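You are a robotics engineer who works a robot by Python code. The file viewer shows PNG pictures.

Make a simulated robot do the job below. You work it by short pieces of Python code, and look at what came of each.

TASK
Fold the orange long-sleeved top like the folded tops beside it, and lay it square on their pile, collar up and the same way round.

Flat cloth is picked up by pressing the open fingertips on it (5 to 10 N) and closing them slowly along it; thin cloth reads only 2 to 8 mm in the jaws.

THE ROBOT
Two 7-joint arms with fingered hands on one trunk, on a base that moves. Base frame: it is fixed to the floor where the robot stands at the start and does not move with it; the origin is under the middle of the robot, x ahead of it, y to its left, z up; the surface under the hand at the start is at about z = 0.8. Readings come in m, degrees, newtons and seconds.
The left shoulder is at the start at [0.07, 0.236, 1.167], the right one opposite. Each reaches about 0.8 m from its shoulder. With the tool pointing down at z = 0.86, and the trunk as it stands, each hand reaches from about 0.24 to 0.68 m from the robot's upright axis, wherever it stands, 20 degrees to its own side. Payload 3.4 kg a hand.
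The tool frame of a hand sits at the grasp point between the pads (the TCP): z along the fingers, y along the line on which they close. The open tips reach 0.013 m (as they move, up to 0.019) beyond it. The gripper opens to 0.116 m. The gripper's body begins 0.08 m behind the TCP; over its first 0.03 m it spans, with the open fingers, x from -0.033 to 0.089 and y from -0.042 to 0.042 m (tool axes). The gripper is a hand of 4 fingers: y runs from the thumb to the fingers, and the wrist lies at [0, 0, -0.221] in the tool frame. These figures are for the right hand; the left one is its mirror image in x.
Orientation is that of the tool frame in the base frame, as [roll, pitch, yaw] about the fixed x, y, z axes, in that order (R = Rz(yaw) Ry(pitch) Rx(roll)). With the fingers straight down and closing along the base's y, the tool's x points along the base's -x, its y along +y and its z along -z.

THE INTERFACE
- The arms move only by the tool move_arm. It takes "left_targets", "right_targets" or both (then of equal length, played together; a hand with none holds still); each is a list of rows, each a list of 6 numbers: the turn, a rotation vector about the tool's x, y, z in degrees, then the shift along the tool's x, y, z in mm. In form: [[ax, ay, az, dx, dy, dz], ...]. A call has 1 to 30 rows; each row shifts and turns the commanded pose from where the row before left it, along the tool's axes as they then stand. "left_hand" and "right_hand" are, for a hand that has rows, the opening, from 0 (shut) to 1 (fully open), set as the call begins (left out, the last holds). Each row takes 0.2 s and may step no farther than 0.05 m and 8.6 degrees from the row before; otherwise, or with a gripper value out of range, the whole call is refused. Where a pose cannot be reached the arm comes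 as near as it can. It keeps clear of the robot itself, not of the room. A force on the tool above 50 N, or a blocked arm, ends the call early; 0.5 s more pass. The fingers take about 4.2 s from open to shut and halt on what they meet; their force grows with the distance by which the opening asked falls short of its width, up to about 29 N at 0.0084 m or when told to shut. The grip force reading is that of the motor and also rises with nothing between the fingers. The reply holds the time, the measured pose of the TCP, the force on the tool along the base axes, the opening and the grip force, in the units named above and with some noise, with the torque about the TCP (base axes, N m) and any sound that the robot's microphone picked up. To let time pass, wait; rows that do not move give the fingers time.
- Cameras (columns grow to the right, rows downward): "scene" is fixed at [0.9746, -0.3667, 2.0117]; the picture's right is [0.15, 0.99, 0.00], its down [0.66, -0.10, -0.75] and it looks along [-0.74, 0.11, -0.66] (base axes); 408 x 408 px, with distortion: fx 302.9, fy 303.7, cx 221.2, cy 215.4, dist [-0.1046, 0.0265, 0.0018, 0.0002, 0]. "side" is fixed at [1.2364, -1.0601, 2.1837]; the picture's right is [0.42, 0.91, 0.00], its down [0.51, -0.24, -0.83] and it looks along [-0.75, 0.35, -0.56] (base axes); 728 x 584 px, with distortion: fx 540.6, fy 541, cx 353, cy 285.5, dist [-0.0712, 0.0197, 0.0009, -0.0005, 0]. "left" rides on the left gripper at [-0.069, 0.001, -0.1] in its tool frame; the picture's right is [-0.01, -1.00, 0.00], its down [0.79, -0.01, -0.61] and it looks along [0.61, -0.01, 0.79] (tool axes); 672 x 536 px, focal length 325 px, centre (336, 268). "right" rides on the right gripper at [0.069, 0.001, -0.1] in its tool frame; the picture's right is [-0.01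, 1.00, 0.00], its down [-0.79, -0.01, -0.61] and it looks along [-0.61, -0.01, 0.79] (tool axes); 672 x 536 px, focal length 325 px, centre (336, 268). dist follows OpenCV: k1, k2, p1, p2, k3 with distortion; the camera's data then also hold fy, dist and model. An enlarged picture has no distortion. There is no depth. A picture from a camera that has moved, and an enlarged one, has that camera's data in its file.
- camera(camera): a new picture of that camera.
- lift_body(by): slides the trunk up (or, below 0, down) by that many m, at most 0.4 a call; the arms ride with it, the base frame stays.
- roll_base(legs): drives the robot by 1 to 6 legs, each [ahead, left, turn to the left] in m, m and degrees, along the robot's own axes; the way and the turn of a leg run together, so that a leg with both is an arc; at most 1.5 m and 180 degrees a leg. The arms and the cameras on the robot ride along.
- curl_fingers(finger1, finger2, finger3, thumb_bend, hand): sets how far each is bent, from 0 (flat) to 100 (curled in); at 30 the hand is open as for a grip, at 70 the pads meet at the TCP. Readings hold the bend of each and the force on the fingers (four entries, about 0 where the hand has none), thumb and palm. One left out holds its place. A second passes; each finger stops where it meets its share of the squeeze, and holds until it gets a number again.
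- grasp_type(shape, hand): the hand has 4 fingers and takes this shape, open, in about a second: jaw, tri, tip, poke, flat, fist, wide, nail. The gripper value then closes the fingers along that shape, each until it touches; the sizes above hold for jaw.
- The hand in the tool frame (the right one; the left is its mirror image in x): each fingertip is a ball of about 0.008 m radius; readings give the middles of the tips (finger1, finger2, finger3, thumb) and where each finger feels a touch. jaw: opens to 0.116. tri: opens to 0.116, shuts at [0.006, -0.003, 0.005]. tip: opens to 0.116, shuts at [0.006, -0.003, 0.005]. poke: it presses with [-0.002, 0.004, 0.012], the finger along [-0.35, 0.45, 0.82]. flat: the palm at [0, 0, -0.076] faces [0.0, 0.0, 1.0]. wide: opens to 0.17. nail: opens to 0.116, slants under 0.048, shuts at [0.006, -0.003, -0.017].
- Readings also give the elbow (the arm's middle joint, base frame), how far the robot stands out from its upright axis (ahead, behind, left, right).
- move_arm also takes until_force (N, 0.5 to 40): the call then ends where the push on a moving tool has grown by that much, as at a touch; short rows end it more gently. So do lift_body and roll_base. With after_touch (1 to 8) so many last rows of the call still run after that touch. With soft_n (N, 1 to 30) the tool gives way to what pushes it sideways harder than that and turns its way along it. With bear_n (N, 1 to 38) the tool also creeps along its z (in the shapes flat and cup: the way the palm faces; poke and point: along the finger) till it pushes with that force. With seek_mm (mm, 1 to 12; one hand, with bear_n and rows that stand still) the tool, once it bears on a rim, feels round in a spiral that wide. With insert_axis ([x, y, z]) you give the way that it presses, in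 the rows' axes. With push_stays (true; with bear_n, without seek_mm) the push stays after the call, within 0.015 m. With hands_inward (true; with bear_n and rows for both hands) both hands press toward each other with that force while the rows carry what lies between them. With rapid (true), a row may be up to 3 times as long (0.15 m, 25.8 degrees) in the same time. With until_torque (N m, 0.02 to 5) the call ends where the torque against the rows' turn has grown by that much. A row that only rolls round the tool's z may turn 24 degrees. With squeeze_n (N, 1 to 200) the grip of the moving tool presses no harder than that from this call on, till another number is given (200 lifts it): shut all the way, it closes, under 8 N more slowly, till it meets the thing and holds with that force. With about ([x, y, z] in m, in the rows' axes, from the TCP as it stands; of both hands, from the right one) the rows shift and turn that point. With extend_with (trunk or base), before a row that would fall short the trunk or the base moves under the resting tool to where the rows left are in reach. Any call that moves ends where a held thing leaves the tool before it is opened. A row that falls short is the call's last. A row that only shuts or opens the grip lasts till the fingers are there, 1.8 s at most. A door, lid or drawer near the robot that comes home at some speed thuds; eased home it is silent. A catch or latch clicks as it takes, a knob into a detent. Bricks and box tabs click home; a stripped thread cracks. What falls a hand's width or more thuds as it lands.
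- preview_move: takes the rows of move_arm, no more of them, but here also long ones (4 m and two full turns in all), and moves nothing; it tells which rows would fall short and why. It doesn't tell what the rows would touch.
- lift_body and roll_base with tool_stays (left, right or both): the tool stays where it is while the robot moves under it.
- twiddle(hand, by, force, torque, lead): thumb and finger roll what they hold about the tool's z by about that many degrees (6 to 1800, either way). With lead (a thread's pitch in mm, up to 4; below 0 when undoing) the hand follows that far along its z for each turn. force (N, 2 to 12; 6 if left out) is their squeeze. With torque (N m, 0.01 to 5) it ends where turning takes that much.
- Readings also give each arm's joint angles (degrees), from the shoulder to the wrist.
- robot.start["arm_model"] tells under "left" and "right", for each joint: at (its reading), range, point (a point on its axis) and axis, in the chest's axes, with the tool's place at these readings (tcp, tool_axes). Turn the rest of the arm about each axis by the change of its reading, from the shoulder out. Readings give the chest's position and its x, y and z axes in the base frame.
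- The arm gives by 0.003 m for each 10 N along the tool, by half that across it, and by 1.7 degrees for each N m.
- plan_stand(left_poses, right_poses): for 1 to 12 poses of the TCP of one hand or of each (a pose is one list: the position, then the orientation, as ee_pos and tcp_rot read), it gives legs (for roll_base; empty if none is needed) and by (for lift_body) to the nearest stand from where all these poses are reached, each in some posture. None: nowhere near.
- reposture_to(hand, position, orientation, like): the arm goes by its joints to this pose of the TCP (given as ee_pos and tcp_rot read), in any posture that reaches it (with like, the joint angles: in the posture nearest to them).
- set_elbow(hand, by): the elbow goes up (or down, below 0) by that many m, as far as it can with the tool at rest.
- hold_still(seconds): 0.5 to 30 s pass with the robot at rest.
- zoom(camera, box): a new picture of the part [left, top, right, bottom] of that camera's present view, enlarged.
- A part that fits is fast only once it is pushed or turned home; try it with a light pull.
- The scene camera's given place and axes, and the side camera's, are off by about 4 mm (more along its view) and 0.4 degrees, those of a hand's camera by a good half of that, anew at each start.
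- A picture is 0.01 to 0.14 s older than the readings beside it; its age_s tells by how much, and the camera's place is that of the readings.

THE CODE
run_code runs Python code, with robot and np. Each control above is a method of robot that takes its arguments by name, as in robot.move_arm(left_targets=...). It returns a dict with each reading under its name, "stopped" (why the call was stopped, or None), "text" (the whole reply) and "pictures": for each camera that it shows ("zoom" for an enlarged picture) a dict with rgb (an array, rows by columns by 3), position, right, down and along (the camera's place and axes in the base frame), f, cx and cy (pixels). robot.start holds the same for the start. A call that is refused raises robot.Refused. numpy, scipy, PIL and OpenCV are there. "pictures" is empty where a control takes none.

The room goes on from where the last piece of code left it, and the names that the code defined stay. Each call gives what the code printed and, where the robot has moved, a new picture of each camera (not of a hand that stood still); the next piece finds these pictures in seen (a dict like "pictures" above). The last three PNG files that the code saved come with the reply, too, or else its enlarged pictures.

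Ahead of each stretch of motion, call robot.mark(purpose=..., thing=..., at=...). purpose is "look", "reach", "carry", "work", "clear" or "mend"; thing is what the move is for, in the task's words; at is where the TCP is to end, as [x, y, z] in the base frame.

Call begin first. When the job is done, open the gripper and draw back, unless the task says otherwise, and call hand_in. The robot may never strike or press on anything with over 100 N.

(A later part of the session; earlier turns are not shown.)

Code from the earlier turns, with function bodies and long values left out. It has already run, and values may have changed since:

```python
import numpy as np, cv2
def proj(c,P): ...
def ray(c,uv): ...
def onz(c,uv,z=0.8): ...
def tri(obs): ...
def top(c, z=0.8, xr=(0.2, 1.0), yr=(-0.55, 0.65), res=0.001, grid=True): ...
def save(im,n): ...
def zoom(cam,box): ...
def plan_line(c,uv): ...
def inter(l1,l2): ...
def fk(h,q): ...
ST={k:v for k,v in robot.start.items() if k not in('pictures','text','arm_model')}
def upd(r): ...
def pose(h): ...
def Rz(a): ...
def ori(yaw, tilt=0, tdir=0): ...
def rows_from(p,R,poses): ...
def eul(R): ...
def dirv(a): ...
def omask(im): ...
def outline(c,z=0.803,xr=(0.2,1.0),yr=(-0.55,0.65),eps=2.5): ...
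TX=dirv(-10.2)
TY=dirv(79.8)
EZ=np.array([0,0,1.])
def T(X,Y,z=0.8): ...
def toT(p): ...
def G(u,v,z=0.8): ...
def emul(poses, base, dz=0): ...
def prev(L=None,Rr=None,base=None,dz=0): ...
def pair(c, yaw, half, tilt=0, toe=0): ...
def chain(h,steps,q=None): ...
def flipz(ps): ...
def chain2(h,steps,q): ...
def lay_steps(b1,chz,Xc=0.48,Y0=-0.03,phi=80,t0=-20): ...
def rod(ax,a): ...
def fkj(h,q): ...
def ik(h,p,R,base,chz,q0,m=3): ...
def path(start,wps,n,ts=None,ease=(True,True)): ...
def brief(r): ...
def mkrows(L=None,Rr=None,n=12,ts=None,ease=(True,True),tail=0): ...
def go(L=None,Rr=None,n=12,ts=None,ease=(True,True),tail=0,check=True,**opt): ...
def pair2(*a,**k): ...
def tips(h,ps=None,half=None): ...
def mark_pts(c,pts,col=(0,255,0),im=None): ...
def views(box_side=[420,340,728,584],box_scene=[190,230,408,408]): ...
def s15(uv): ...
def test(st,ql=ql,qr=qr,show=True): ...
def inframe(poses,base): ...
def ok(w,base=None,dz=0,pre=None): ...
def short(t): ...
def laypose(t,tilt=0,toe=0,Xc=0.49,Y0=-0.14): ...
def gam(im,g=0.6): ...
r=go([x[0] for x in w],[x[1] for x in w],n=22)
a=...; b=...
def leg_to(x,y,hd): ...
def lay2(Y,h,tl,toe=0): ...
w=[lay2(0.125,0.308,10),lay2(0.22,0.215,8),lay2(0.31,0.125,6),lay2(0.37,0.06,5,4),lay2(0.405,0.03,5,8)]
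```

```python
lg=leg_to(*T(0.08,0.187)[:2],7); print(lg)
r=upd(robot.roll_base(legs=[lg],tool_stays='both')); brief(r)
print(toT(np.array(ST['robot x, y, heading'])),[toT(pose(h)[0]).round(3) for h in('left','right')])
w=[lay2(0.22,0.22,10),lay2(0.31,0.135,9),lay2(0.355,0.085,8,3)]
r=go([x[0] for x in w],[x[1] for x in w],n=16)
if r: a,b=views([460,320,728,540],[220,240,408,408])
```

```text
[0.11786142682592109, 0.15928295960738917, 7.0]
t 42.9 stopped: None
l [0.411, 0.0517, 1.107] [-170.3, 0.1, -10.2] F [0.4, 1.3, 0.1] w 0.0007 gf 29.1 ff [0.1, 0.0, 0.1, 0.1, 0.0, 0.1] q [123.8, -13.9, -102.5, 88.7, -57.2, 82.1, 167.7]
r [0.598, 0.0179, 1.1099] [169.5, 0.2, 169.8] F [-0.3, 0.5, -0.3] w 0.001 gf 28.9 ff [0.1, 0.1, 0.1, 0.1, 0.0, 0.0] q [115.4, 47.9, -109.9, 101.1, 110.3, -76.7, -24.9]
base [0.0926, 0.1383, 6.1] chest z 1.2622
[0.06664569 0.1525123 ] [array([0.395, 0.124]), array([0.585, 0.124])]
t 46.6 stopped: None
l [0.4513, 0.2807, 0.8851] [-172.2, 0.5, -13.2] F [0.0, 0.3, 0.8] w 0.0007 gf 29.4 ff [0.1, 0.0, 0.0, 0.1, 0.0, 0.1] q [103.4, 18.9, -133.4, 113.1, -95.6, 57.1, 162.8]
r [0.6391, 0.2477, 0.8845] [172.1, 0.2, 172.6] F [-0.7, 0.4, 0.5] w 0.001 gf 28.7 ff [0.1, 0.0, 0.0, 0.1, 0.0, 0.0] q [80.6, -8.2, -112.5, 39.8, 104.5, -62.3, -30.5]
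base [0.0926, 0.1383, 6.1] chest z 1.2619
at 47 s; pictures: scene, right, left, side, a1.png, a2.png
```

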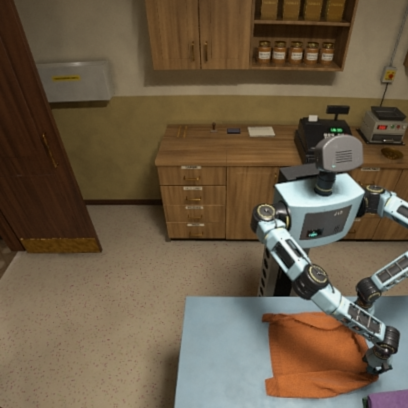

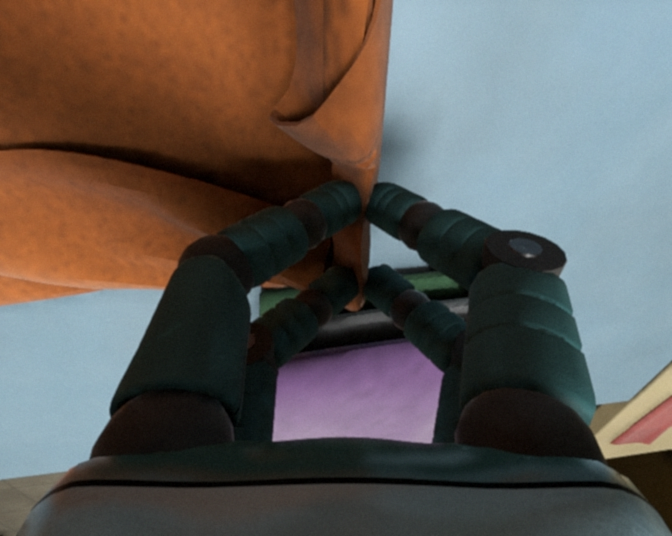

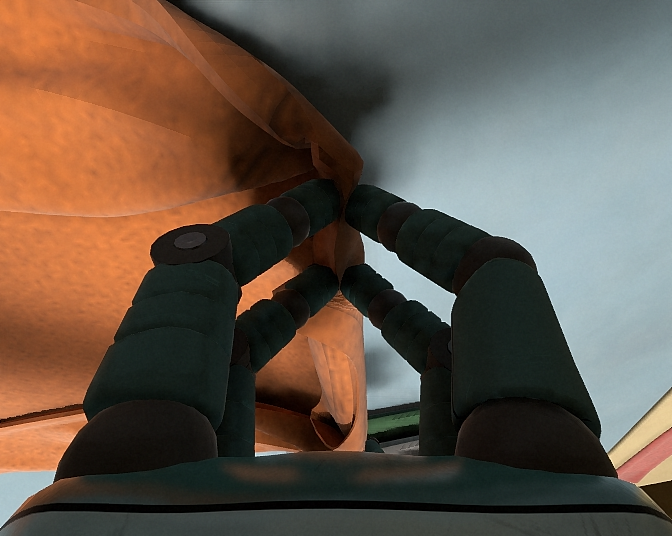

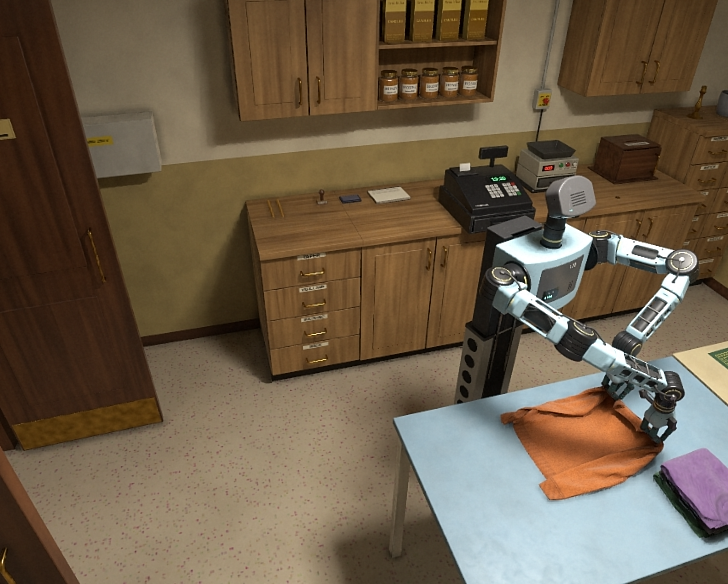

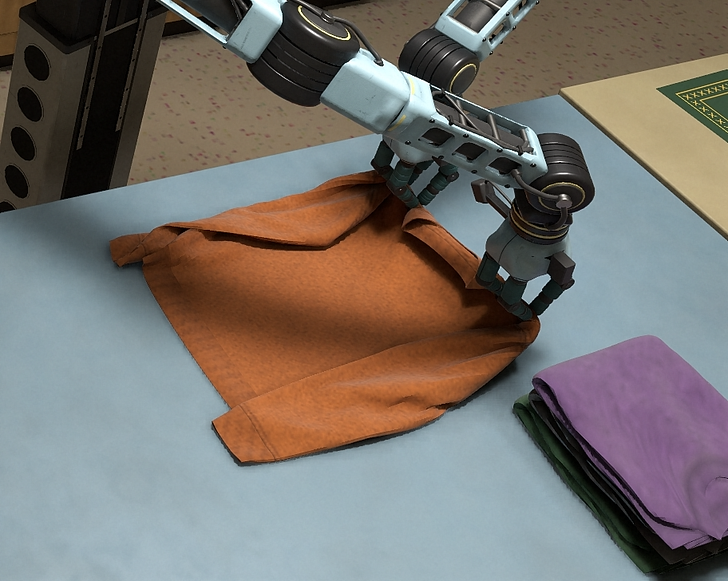

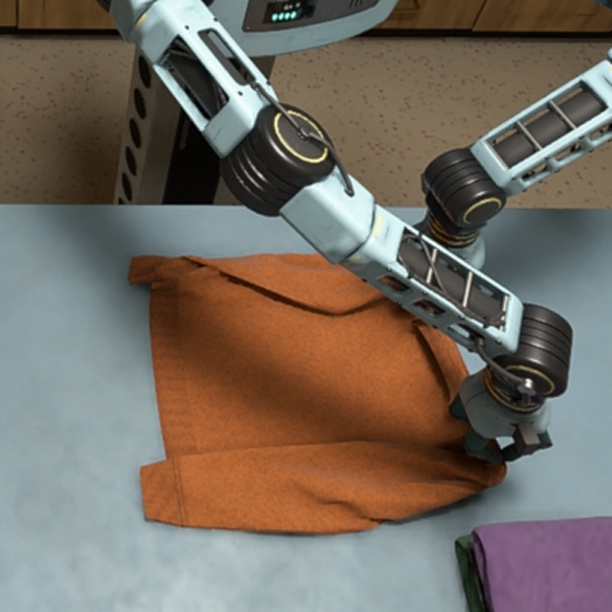

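```python
def topT(c,z=0.805,Xr=(0.2,0.8),Yr=(-0.2,0.6),res=0.0007,g=0.8):
    Xs=np.arange(Xr[1],Xr[0],-res); Ys=np.arange(Yr[1],Yr[0],-res); A,B=np.meshgrid(Xs,Ys,indexing='ij')
    P=A[...,None]*TX+B[...,None]*TY+z*EZ; uv,zz=proj(c,P); uv[zz<0.02]=-100
    im=cv2.remap(gam(c['rgb'],g),uv[...,0].astype(np.float32),uv[...,1].astype(np.float32),cv2.INTER_CUBIC); ov=im.copy()
    xs=np.arange(np.ceil(Xr[0]*20-1e-6)/20,Xr[1],0.05); ys=np.arange(np.ceil(Yr[0]*20-1e-6)/20,Yr[1],0.05)
    for x in xs: r=int(round((Xr[1]-x)/res)); cv2.line(ov,(0,r),(im.shape[1],r),(255,255,255),1)
    for y in ys: q=int(round((Yr[1]-y)/res)); cv2.line(ov,(q,0),(q,im.shape[0]),(255,255,255),1)
    im=cv2.addWeighted(im,0.8,ov,0.2,0)
    for x in xs: cv2.putText(im,'%.2f'%x,(2,int(round((Xr[1]-x)/res))-2),0,0.4,(255,255,0),1)
    for y in ys: cv2.putText(im,'%.2f'%y,(int(round((Yr[1]-y)/res))-14,12),0,0.4,(255,255,0),1)
    return im
save(topT(a),'a1.png'); save(topT(b),'a2.png')
for dz in (0,-0.06):
    w=[lay2(0.36,0.03,8,5),lay2(0.385,0.025,8,8),lay2(0.41,0.027,12,8),lay2(0.43,0.03,16,8)]
    bb=ST['robot x, y, heading']; print(dz,short(ok(w,bb,dz)))
```

```text
0 right : row 1, 2, 3, 4 (row 1: joint 2 at its end (1 is at the shoulder); short by 0.006 m and 0.0 degrees
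-0.06 right : row 2, 3, 4 (row 2: the arm would meet the robot's body; short by 0.003 m and 0.0 degrees
at 47 s; pictures: scene, side, a1.png, a2.png
```

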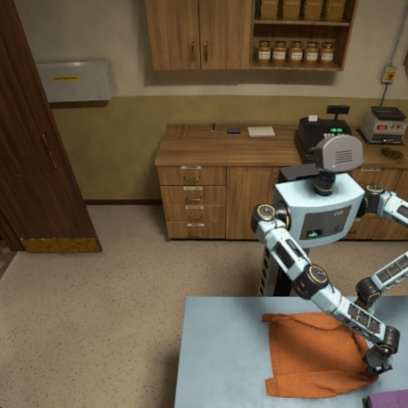

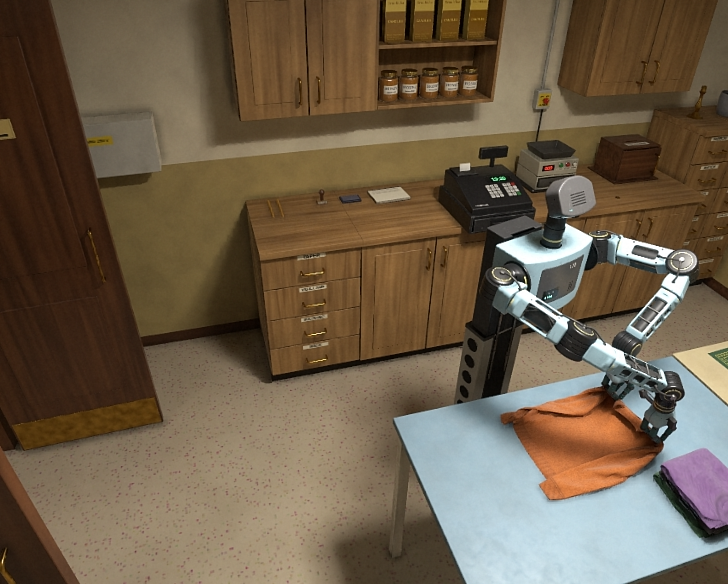

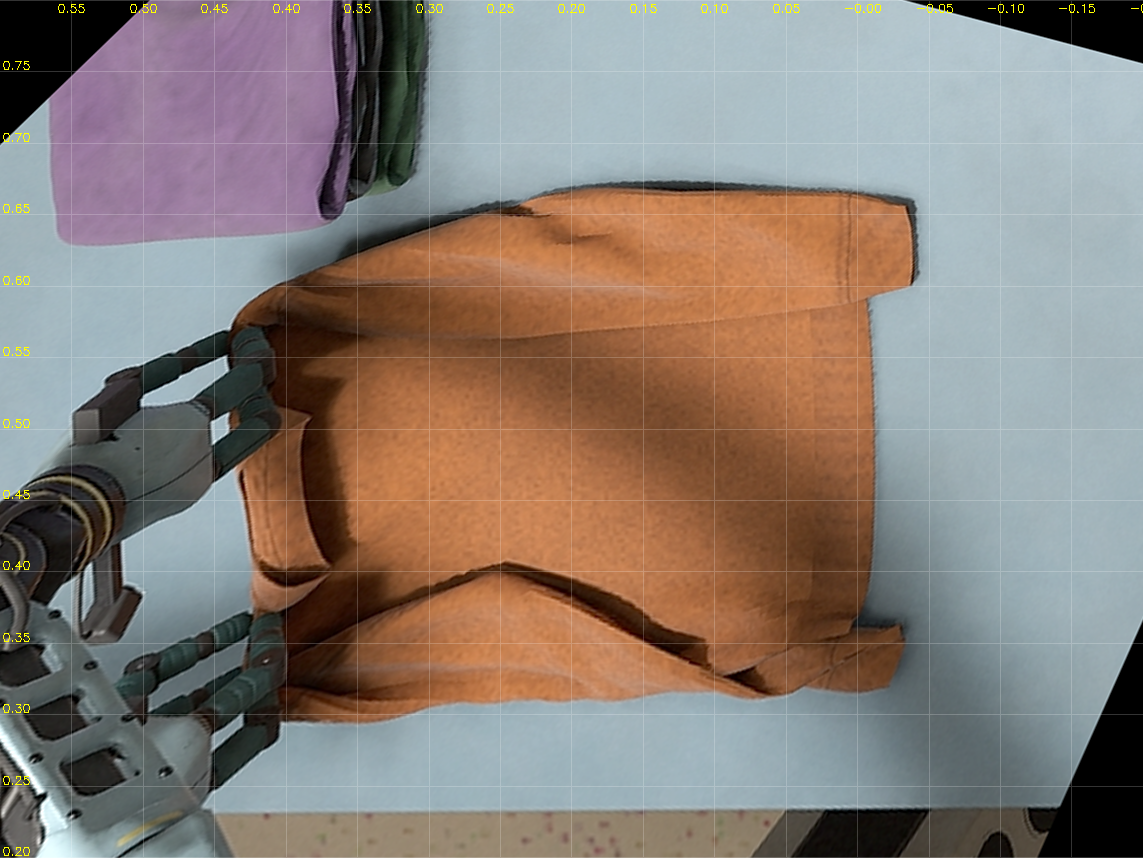

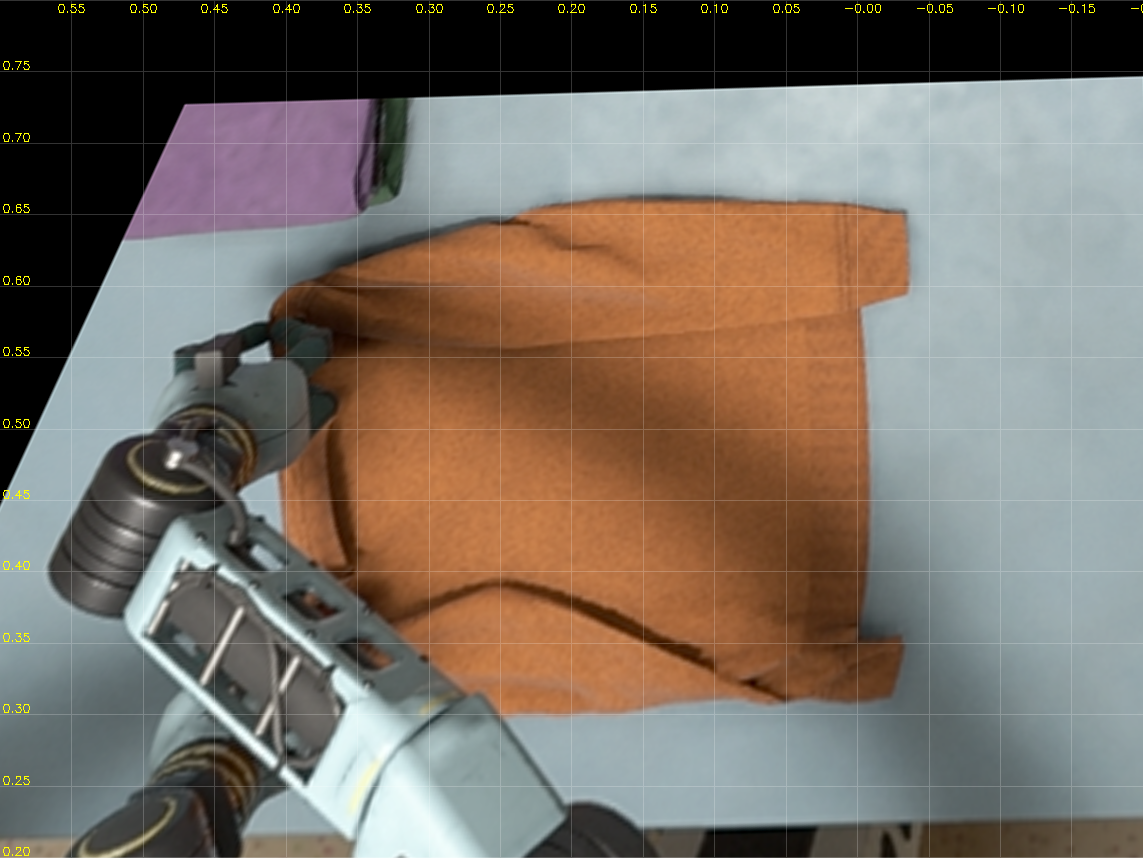

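```python
w=[lay2(0.355,0.085,8,3),lay2(0.39,0.05,4,5),lay2(0.42,0.025,0,8),lay2(0.46,0.025,4,8),lay2(0.47,0.08,8,8)]
for dz in (0,-0.05):
  for X2,Y2,h2 in ((0.08,0.27,6),(0.08,0.3,6),(0.08,0.33,6),(0.08,0.33,0),(0.08,0.36,0),(0.07,0.38,-5)):
    print(dz,(X2,Y2,h2),short(ok(w,(*T(X2,Y2)[:2],h2),dz)))
a1=zoom('side',[490,385,610,445]); save(gam(a1['rgb'],0.7),'a1.png')
```

```text
0 (0.08, 0.27, 6) OK
0 (0.08, 0.3, 6) OK
0 (0.08, 0.33, 6) OK
0 (0.08, 0.33, 0) OK
0 (0.08, 0.36, 0) OK
0 (0.07, 0.38, -5) OK
-0.05 (0.08, 0.27, 6) OK
-0.05 (0.08, 0.3, 6) OK
-0.05 (0.08, 0.33, 6) OK
-0.05 (0.08, 0.33, 0) OK
-0.05 (0.08, 0.36, 0) OK
-0.05 (0.07, 0.38, -5) OK
at 47 s; pictures: scene, side, a1.png
```

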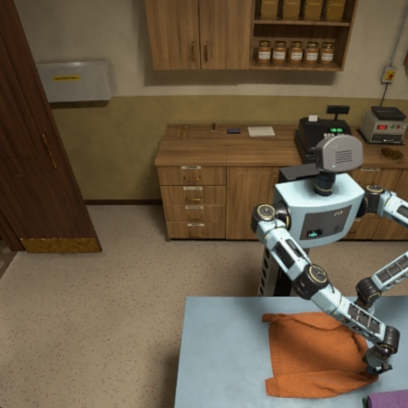

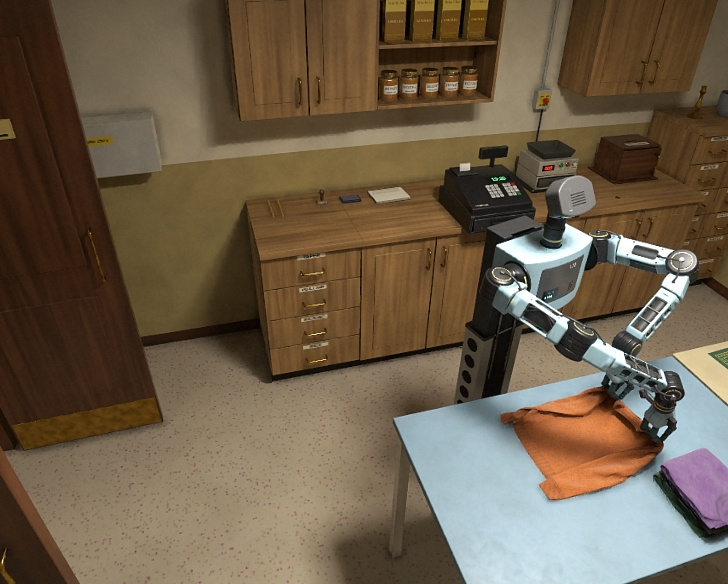

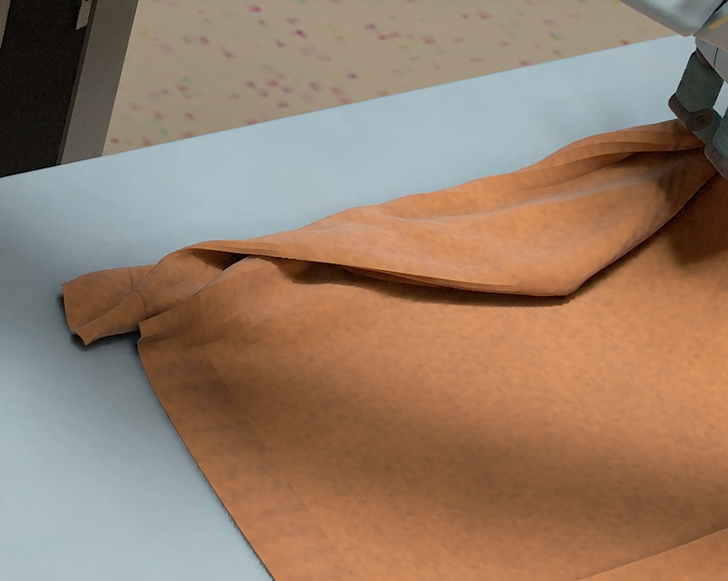

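```python
r=upd(robot.roll_base(legs=[leg_to(*T(0.08,0.275)[:2],5)],tool_stays='both')); brief(r)
w=[lay2(0.395,0.05,4,5),lay2(0.43,0.024,0,8)]
r=go([x[0] for x in w],[x[1] for x in w],n=8)
if r:
    a,b=views([470,330,728,530],[230,250,408,408]); save(topT(a),'a2.png')
```

```text
t 50.0 stopped: None
l [0.4517, 0.2812, 0.8846] [-172.0, 0.2, -13.5] F [0.2, 0.6, 0.9] w 0.0007 gf 29.0 ff [0.1, 0.1, 0.0, 0.1, 0.0, 0.1] q [81.3, 9.0, -111.2, 105.8, -106.1, 79.1, 173.0]
r [0.6385, 0.2474, 0.8846] [171.9, 0.5, 172.4] F [-0.2, 0.9, -0.1] w 0.001 gf 29.3 ff [0.0, 0.0, 0.1, 0.0, 0.0, 0.0] q [89.8, 18.6, -118.8, 79.8, 97.7, -53.7, -19.2]
base [0.1252, 0.2585, 4.5] chest z 1.262
t 52.8 stopped: None
l [0.4658, 0.3544, 0.824] [-179.9, 0.0, -18.2] F [0.5, -0.5, 1.2] w 0.0007 gf 28.7 ff [0.0, 0.0, 0.0, 0.0, 0.1, 0.1] q [77.2, 26.2, -117.4, 108.2, -113.7, 63.5, 157.6]
r [0.6518, 0.3206, 0.8243] [180.0, 0.1, 177.7] F [-0.9, -0.6, 1.1] w 0.001 gf 29.4 ff [0.0, 0.0, 0.0, 0.1, 0.0, 0.0] q [74.7, -9.0, -116.7, 38.5, 99.4, -63.1, -34.2]
base [0.1251, 0.2584, 4.5] chest z 1.262
at 53 s; pictures: scene, right, left, side, a1.png, a2.png
```

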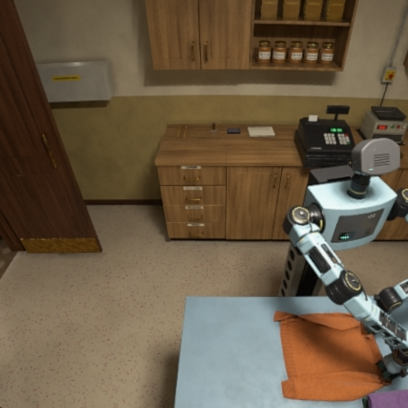

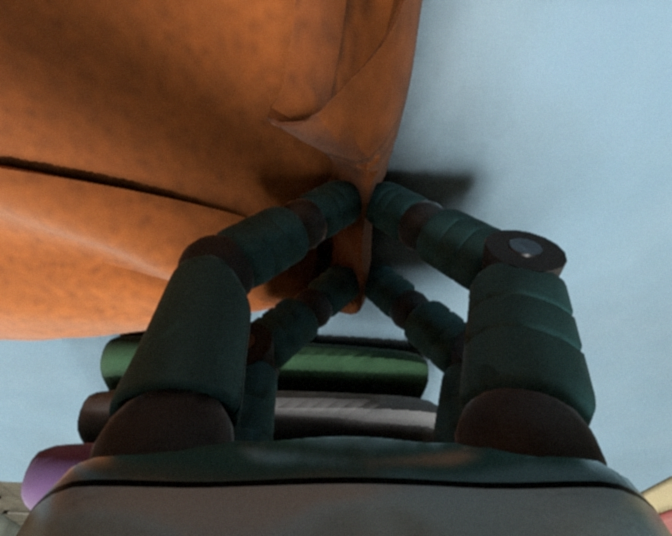

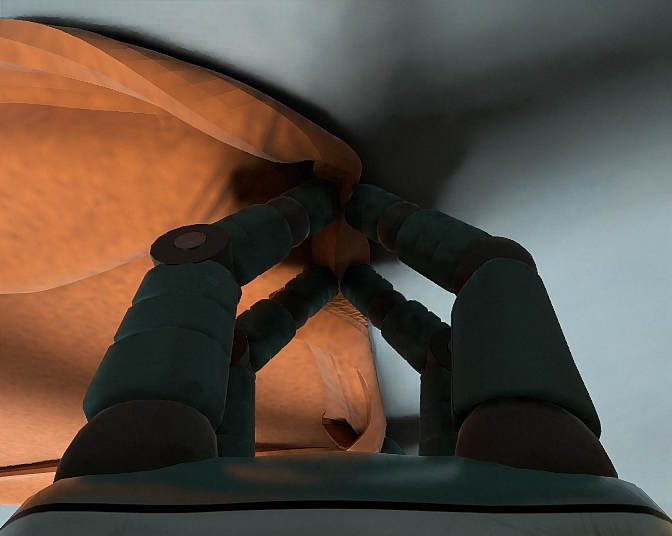

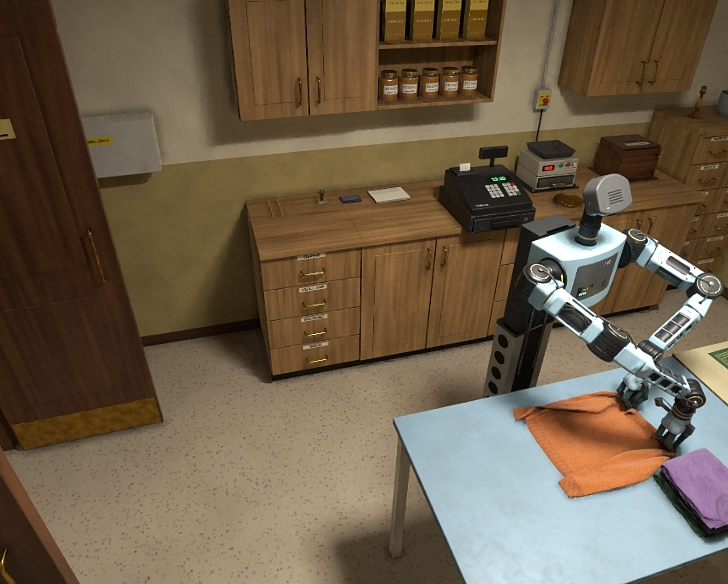

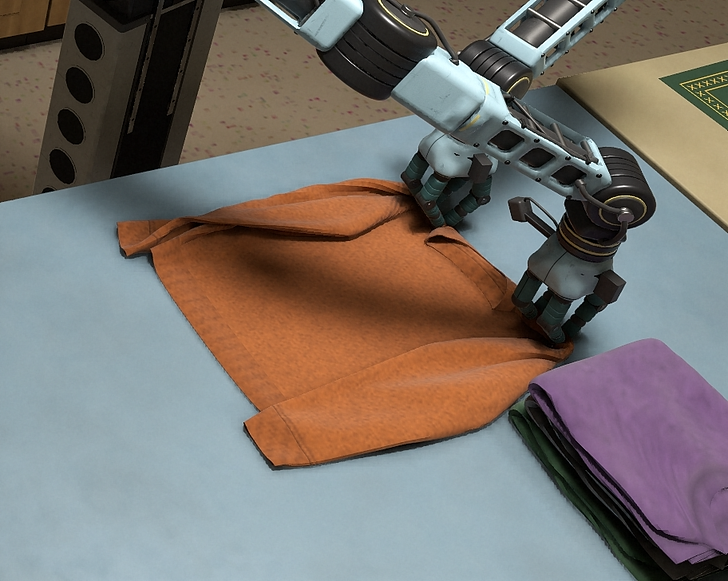

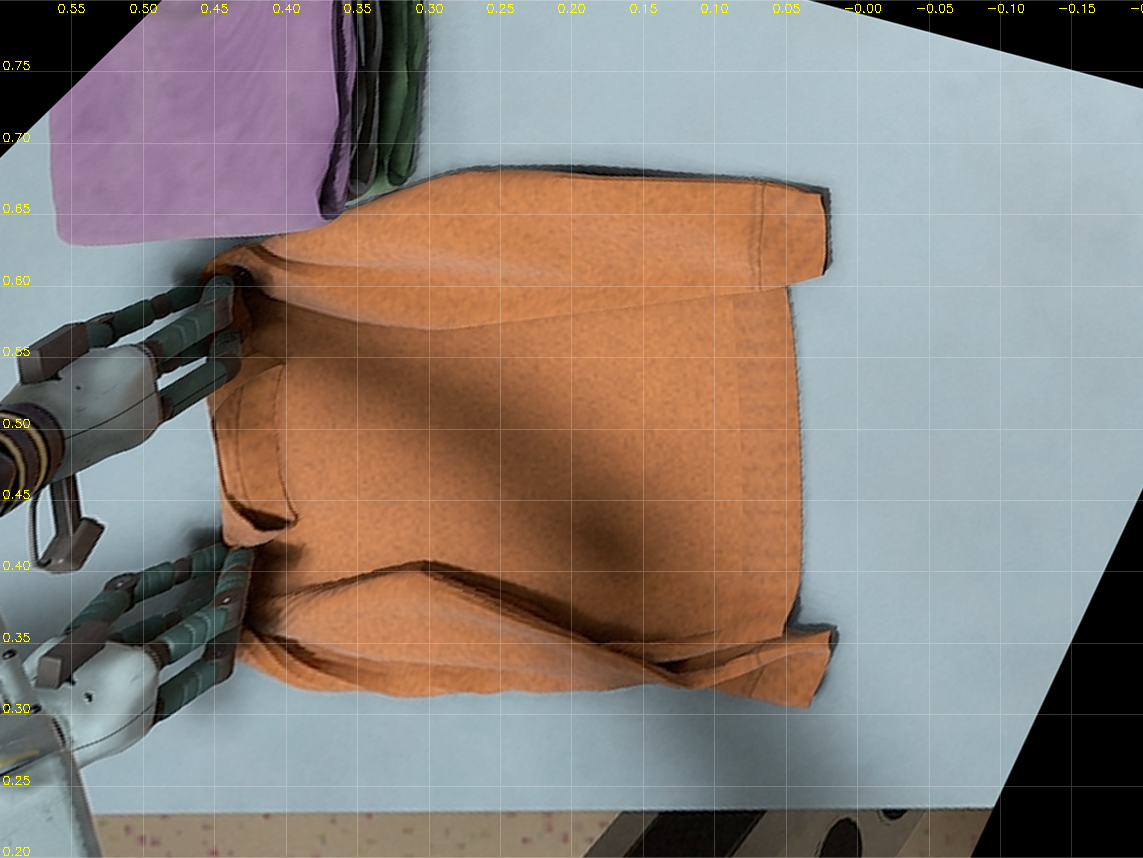

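```python
robot.mark(purpose='clear',thing='shoulders of the orange top',at=[float(x) for x in T(0.49,0.46,0.88)])
w=[lay2(0.438,0.025,0,8)]
r=go([x[0] for x in w],[x[1] for x in w],n=7,left_hand=0.32,right_hand=0.32)
a=zoom('side',[590,370,720,480]); save(gam(a['rgb'],0.7),'a1.png')
```

```text
t 55.3 stopped: None
l [0.4661, 0.3612, 0.8241] [-179.9, 0.0, -18.1] F [0.1, 0.0, -0.2] w 0.0376 gf 0.0 ff [0.0, 0.1, 0.1, 0.1, 0.1, 0.0] q [77.4, 27.5, -117.7, 108.8, -113.8, 63.3, 157.1]
r [0.6536, 0.3284, 0.824] [180.0, 0.0, 177.8] F [0.2, -0.3, 0.0] w 0.0383 gf 0.2 ff [0.1, 0.0, 0.0, 0.1, 0.0, 0.0] q [73.5, -11.7, -116.1, 33.7, 99.6, -63.9, -36.2]
base [0.1251, 0.2584, 4.5] chest z 1.262
at 55 s; pictures: scene, right, left, side, a1.png
```

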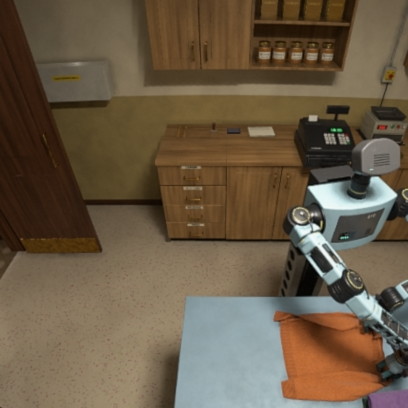

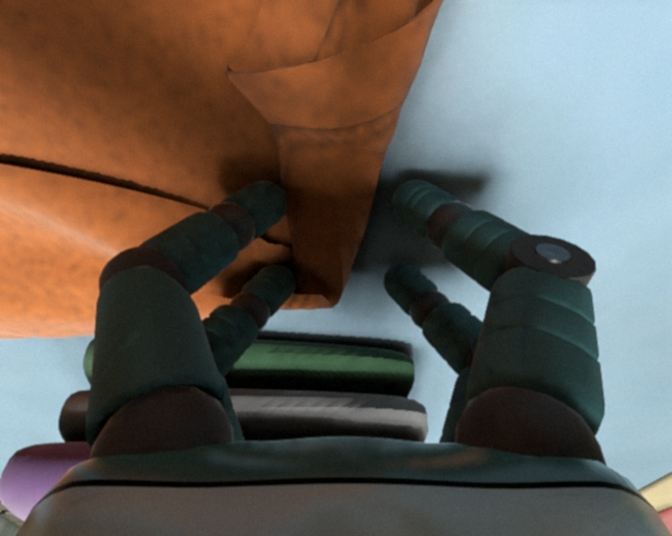

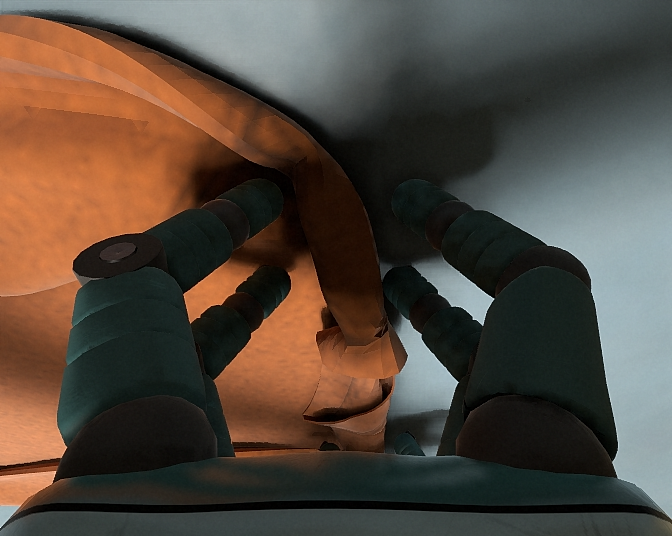

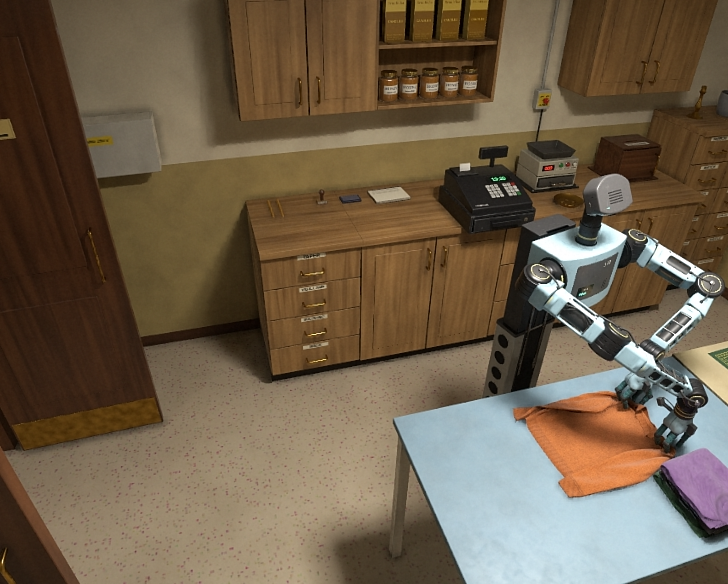

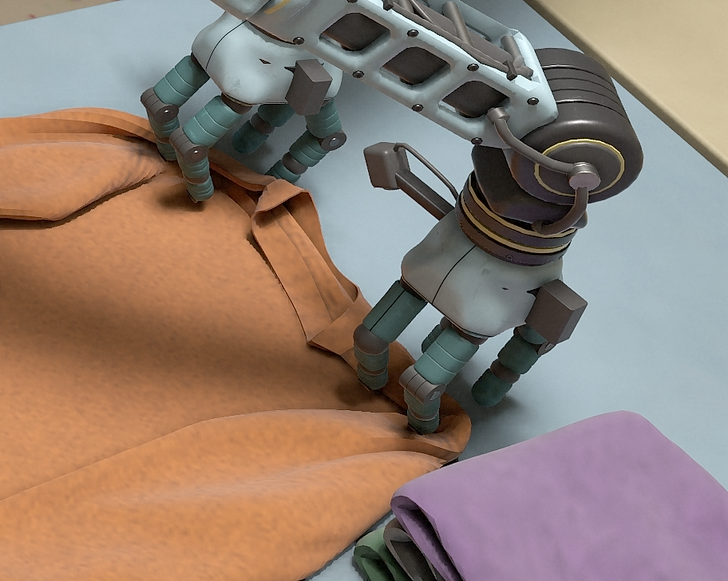

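```python
def sweep(Y,tl,zb=0.818):
    h=zb-0.8+0.027*np.sin(np.radians(tl))+0.005
    return lay2(Y,h,tl,4)
w=[sweep(0.47,8),sweep(0.505,17)]
print(short(ok(w)))
robot.mark(purpose='work',thing='collar of the orange top: brush it flat',at=[float(x) for x in T(0.49,0.505,0.83)])
r=go([x[0] for x in w],[x[1] for x in w],n=10)
a=zoom('side',[590,370,720,480]); save(gam(a['rgb'],0.7),'a1.png')
```

```text
OK
t 57.7 stopped: None
l [0.4782, 0.4274, 0.8308] [-163.5, 1.4, -14.2] F [-1.2, 0.6, 1.3] w 0.0376 gf 0.1 ff [0.0, 0.0, 0.0, 0.0, 0.1, 0.0] q [78.6, 27.4, -119.4, 108.4, -117.4, 77.7, 162.1]
r [0.6653, 0.3935, 0.8306] [163.2, 1.0, 173.8] F [0.5, 0.3, 0.4] w 0.0383 gf 0.1 ff [0.0, 0.0, 0.0, 0.0, 0.0, 0.0] q [70.1, -12.7, -108.6, 29.9, 102.7, -52.1, -39.5]
base [0.1252, 0.2584, 4.5] chest z 1.2624
at 58 s; pictures: scene, right, left, side, a1.png
```

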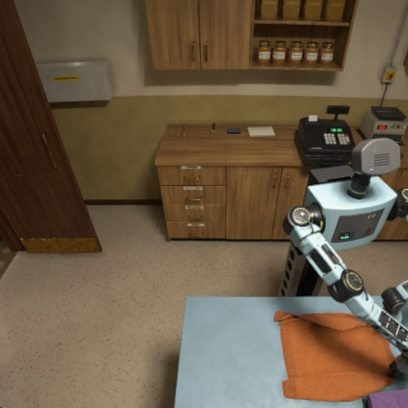

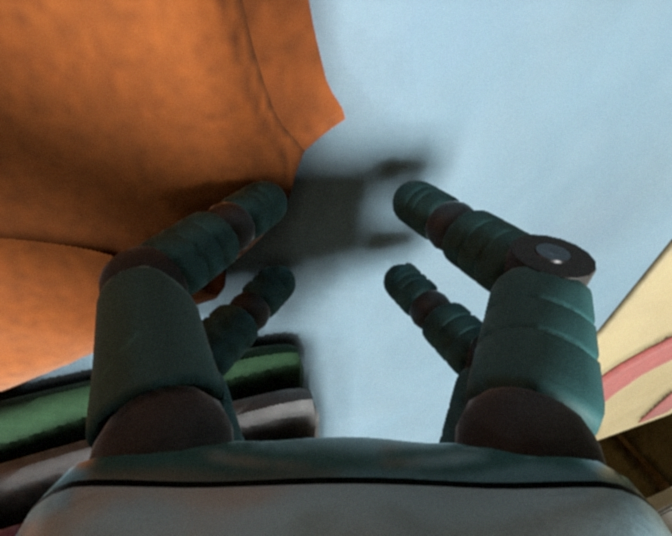

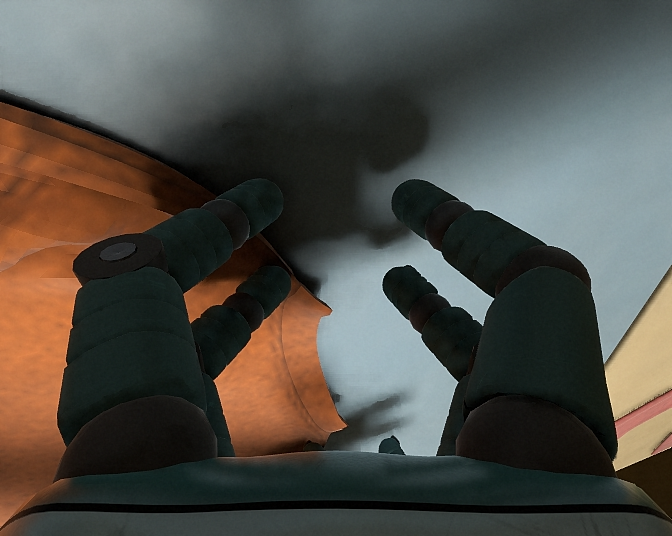

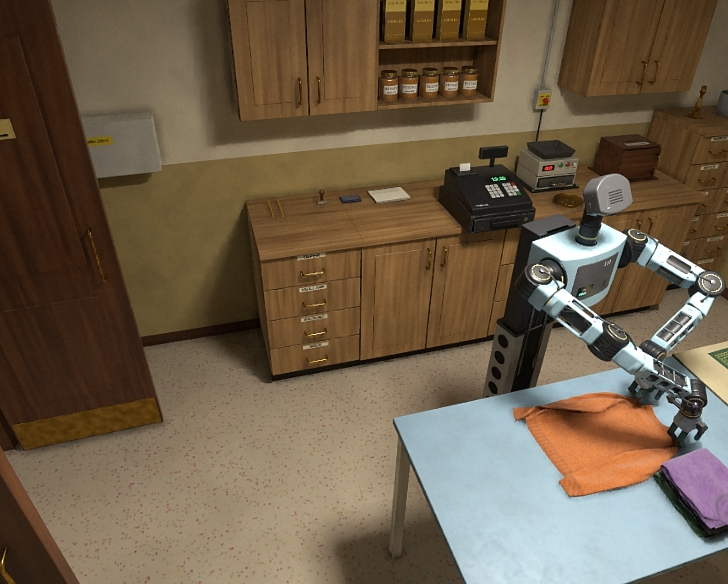

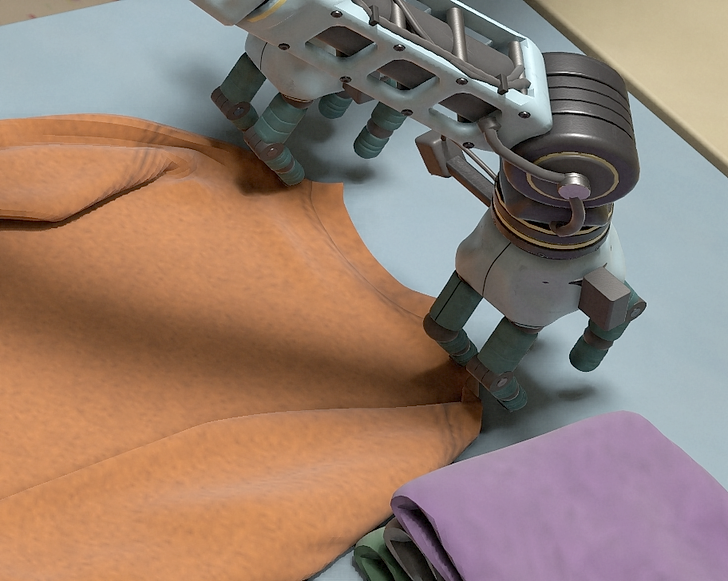

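```python
a=zoom('side',[500,370,700,520]); b=zoom('scene',[268,290,408,408])
save(topT(a,z=0.808,Xr=(0.25,0.75),Yr=(-0.05,0.6),res=0.0006),'a1.png'); save(topT(b,z=0.808,Xr=(0.25,0.75),Yr=(-0.05,0.6),res=0.0006),'a2.png')
c=zoom('side',[508,380,628,440]); save(gam(c['rgb'],0.8),'a3.png')
```

```text
at 58 s; pictures: a1.png, a2.png, a3.png
```

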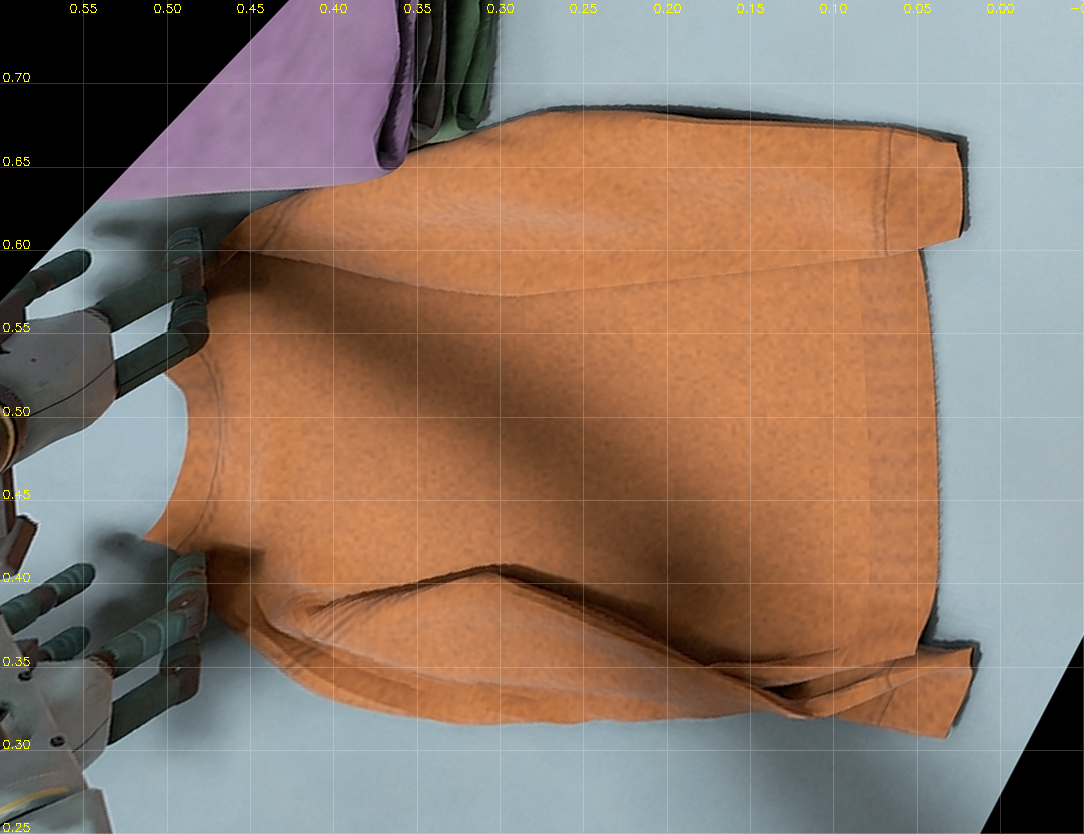

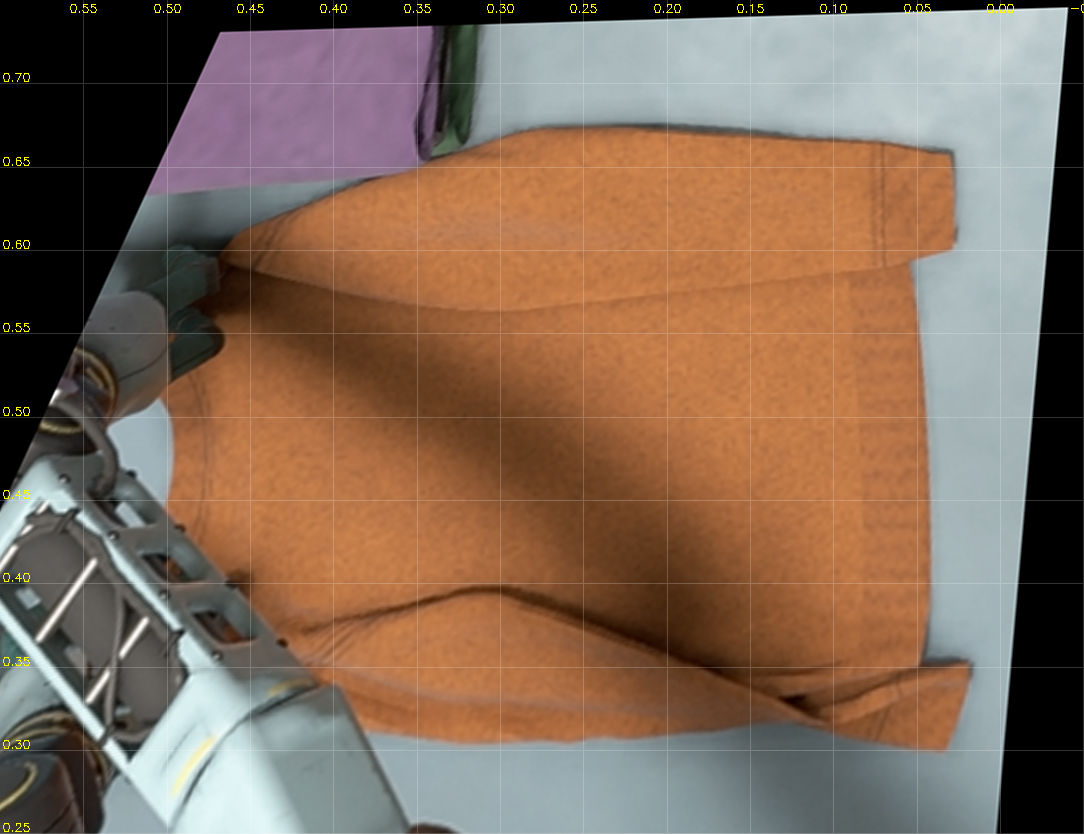

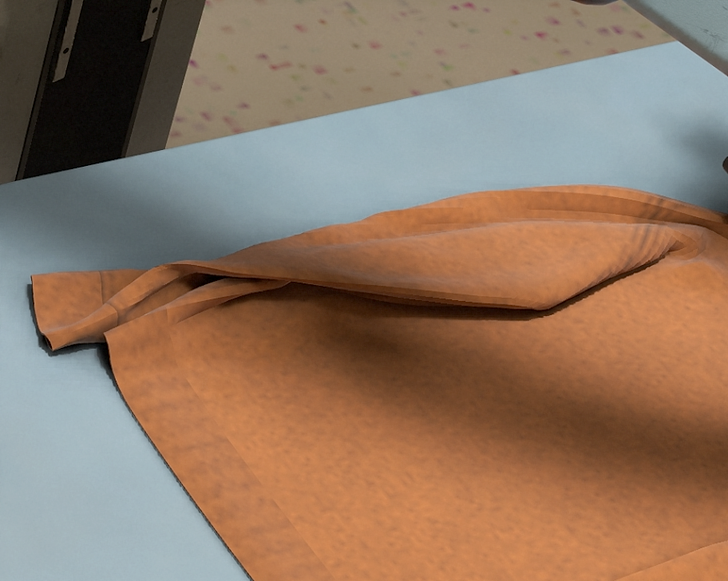

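```python
def HP(X,Y,z,yaw=79.8,tilt=0,tdir=0): return (T(X,Y,z),ori(yaw,tilt,tdir))
for X3,Y3,dz in ((0.07,0.18,-0.08),(0.08,0.18,-0.08),(0.06,0.18,-0.1)):
    w=[(HP(0.42,0.40,0.93,130),HP(0.5,0.2,0.95,30)),(HP(0.385,0.3,0.9),HP(0.345,0.075,0.9)),(HP(0.385,0.3,0.815),HP(0.335,0.075,0.815)),(HP(0.46,0.3,0.83),HP(0.43,0.075,0.83)),
       (HP(0.65,0.26,0.9),HP(0.64,0.03,0.9)),(HP(0.65,0.26,0.815),HP(0.64,0.03,0.815)),(HP(0.65,0.26,0.815),HP(0.64,0.09,0.815)),(HP(0.5,0.26,0.83),HP(0.52,0.09,0.83))]
    print(X3,Y3,dz,short(ok(w,(*T(X3,Y3)[:2],-10.2),dz)))
```

```text
0.07 0.18 -0.08 OK
0.08 0.18 -0.08 OK
0.06 0.18 -0.1 OK
at 58 s; pictures: scene, side
```

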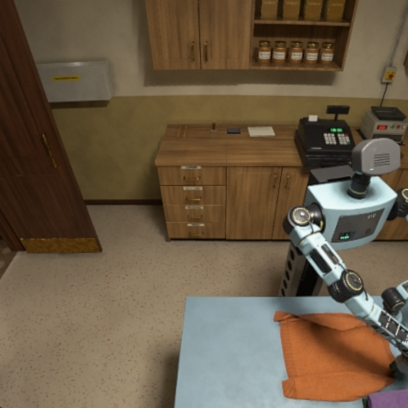

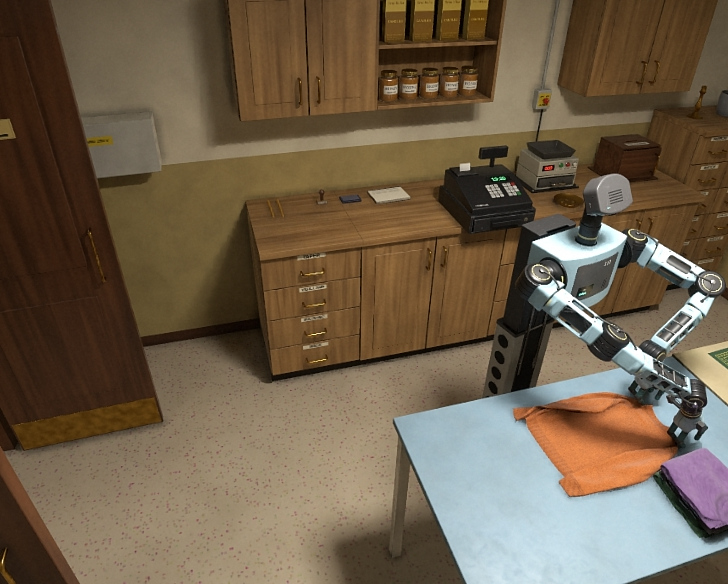

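```python
S3=(*T(0.07,0.18)[:2],-10.2); dz=-0.08
hl,hr=emul([HP(0.385,0.31,0.92),HP(0.345,0.07,0.92)],S3,dz)
pl,Rl=pose('left'); pr,Rr_=pose('right')
wl=[(pl+np.array([-0.003,-0.005,0.05]),ori(158,10,79.8)),hl]; wr=[(pr+np.array([-0.015,-0.02,0.06]),ori(2,10,79.8)),hr]
robot.mark(purpose='reach',thing='near side and sleeve of the orange top',at=[float(x) for x in T(0.365,0.19,0.92)])
r=go(wl,wr,n=18,ts=[0,0.16,1],left_hand=0.36,right_hand=0.45)
if r:
    r=upd(robot.roll_base(legs=[leg_to(*S3)])); r=upd(robot.lift_body(by=dz)); brief(r)
    print(toT(np.array(ST['robot x, y, heading'])),[toT(pose(h)[0]).round(3) for h in('left','right')])
```

```text
t 62.6 stopped: None
l [0.428, 0.4116, 0.9998] [-179.9, 0.0, -85.5] F [0.3, 0.4, -0.1] w 0.0413 gf 0.0 ff [0.0, 0.1, 0.0, 0.0, 0.0, 0.1] q [99.7, 48.7, -108.0, 137.3, -93.7, 78.1, 87.8]
r [0.408, 0.1698, 0.9998] [179.9, 0.0, -85.5] F [0.1, -0.1, -0.1] w 0.0518 gf 0.0 ff [0.0, 0.1, 0.0, 0.1, 0.0, 0.1] q [111.7, 40.7, -118.1, 143.0, 89.3, -68.9, -81.4]
base [0.1251, 0.2584, 4.5] chest z 1.2609
t 66.2 stopped: None
l [0.4331, 0.2395, 0.9204] [-179.9, 0.1, -99.7] F [0.6, 0.5, 0.6] w 0.0413 gf 0.0 ff [0.0, 0.0, 0.0, 0.0, 0.0, 0.0] q [99.8, 48.8, -107.9, 137.3, -93.6, 78.2, 87.8]
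r [0.3543, 0.0098, 0.9201] [179.9, 0.0, -99.8] F [0.7, 0.1, 0.2] w 0.0518 gf 0.0 ff [0.0, 0.0, 0.0, 0.1, 0.0, 0.0] q [111.7, 40.7, -118.1, 143.0, 89.3, -69.0, -81.4]
base [0.1058, 0.1662, -9.7] chest z 1.181
[0.07469641 0.18230888] [array([0.384, 0.312]), array([0.347, 0.072])]
at 66 s; pictures: scene, right, left, side
```

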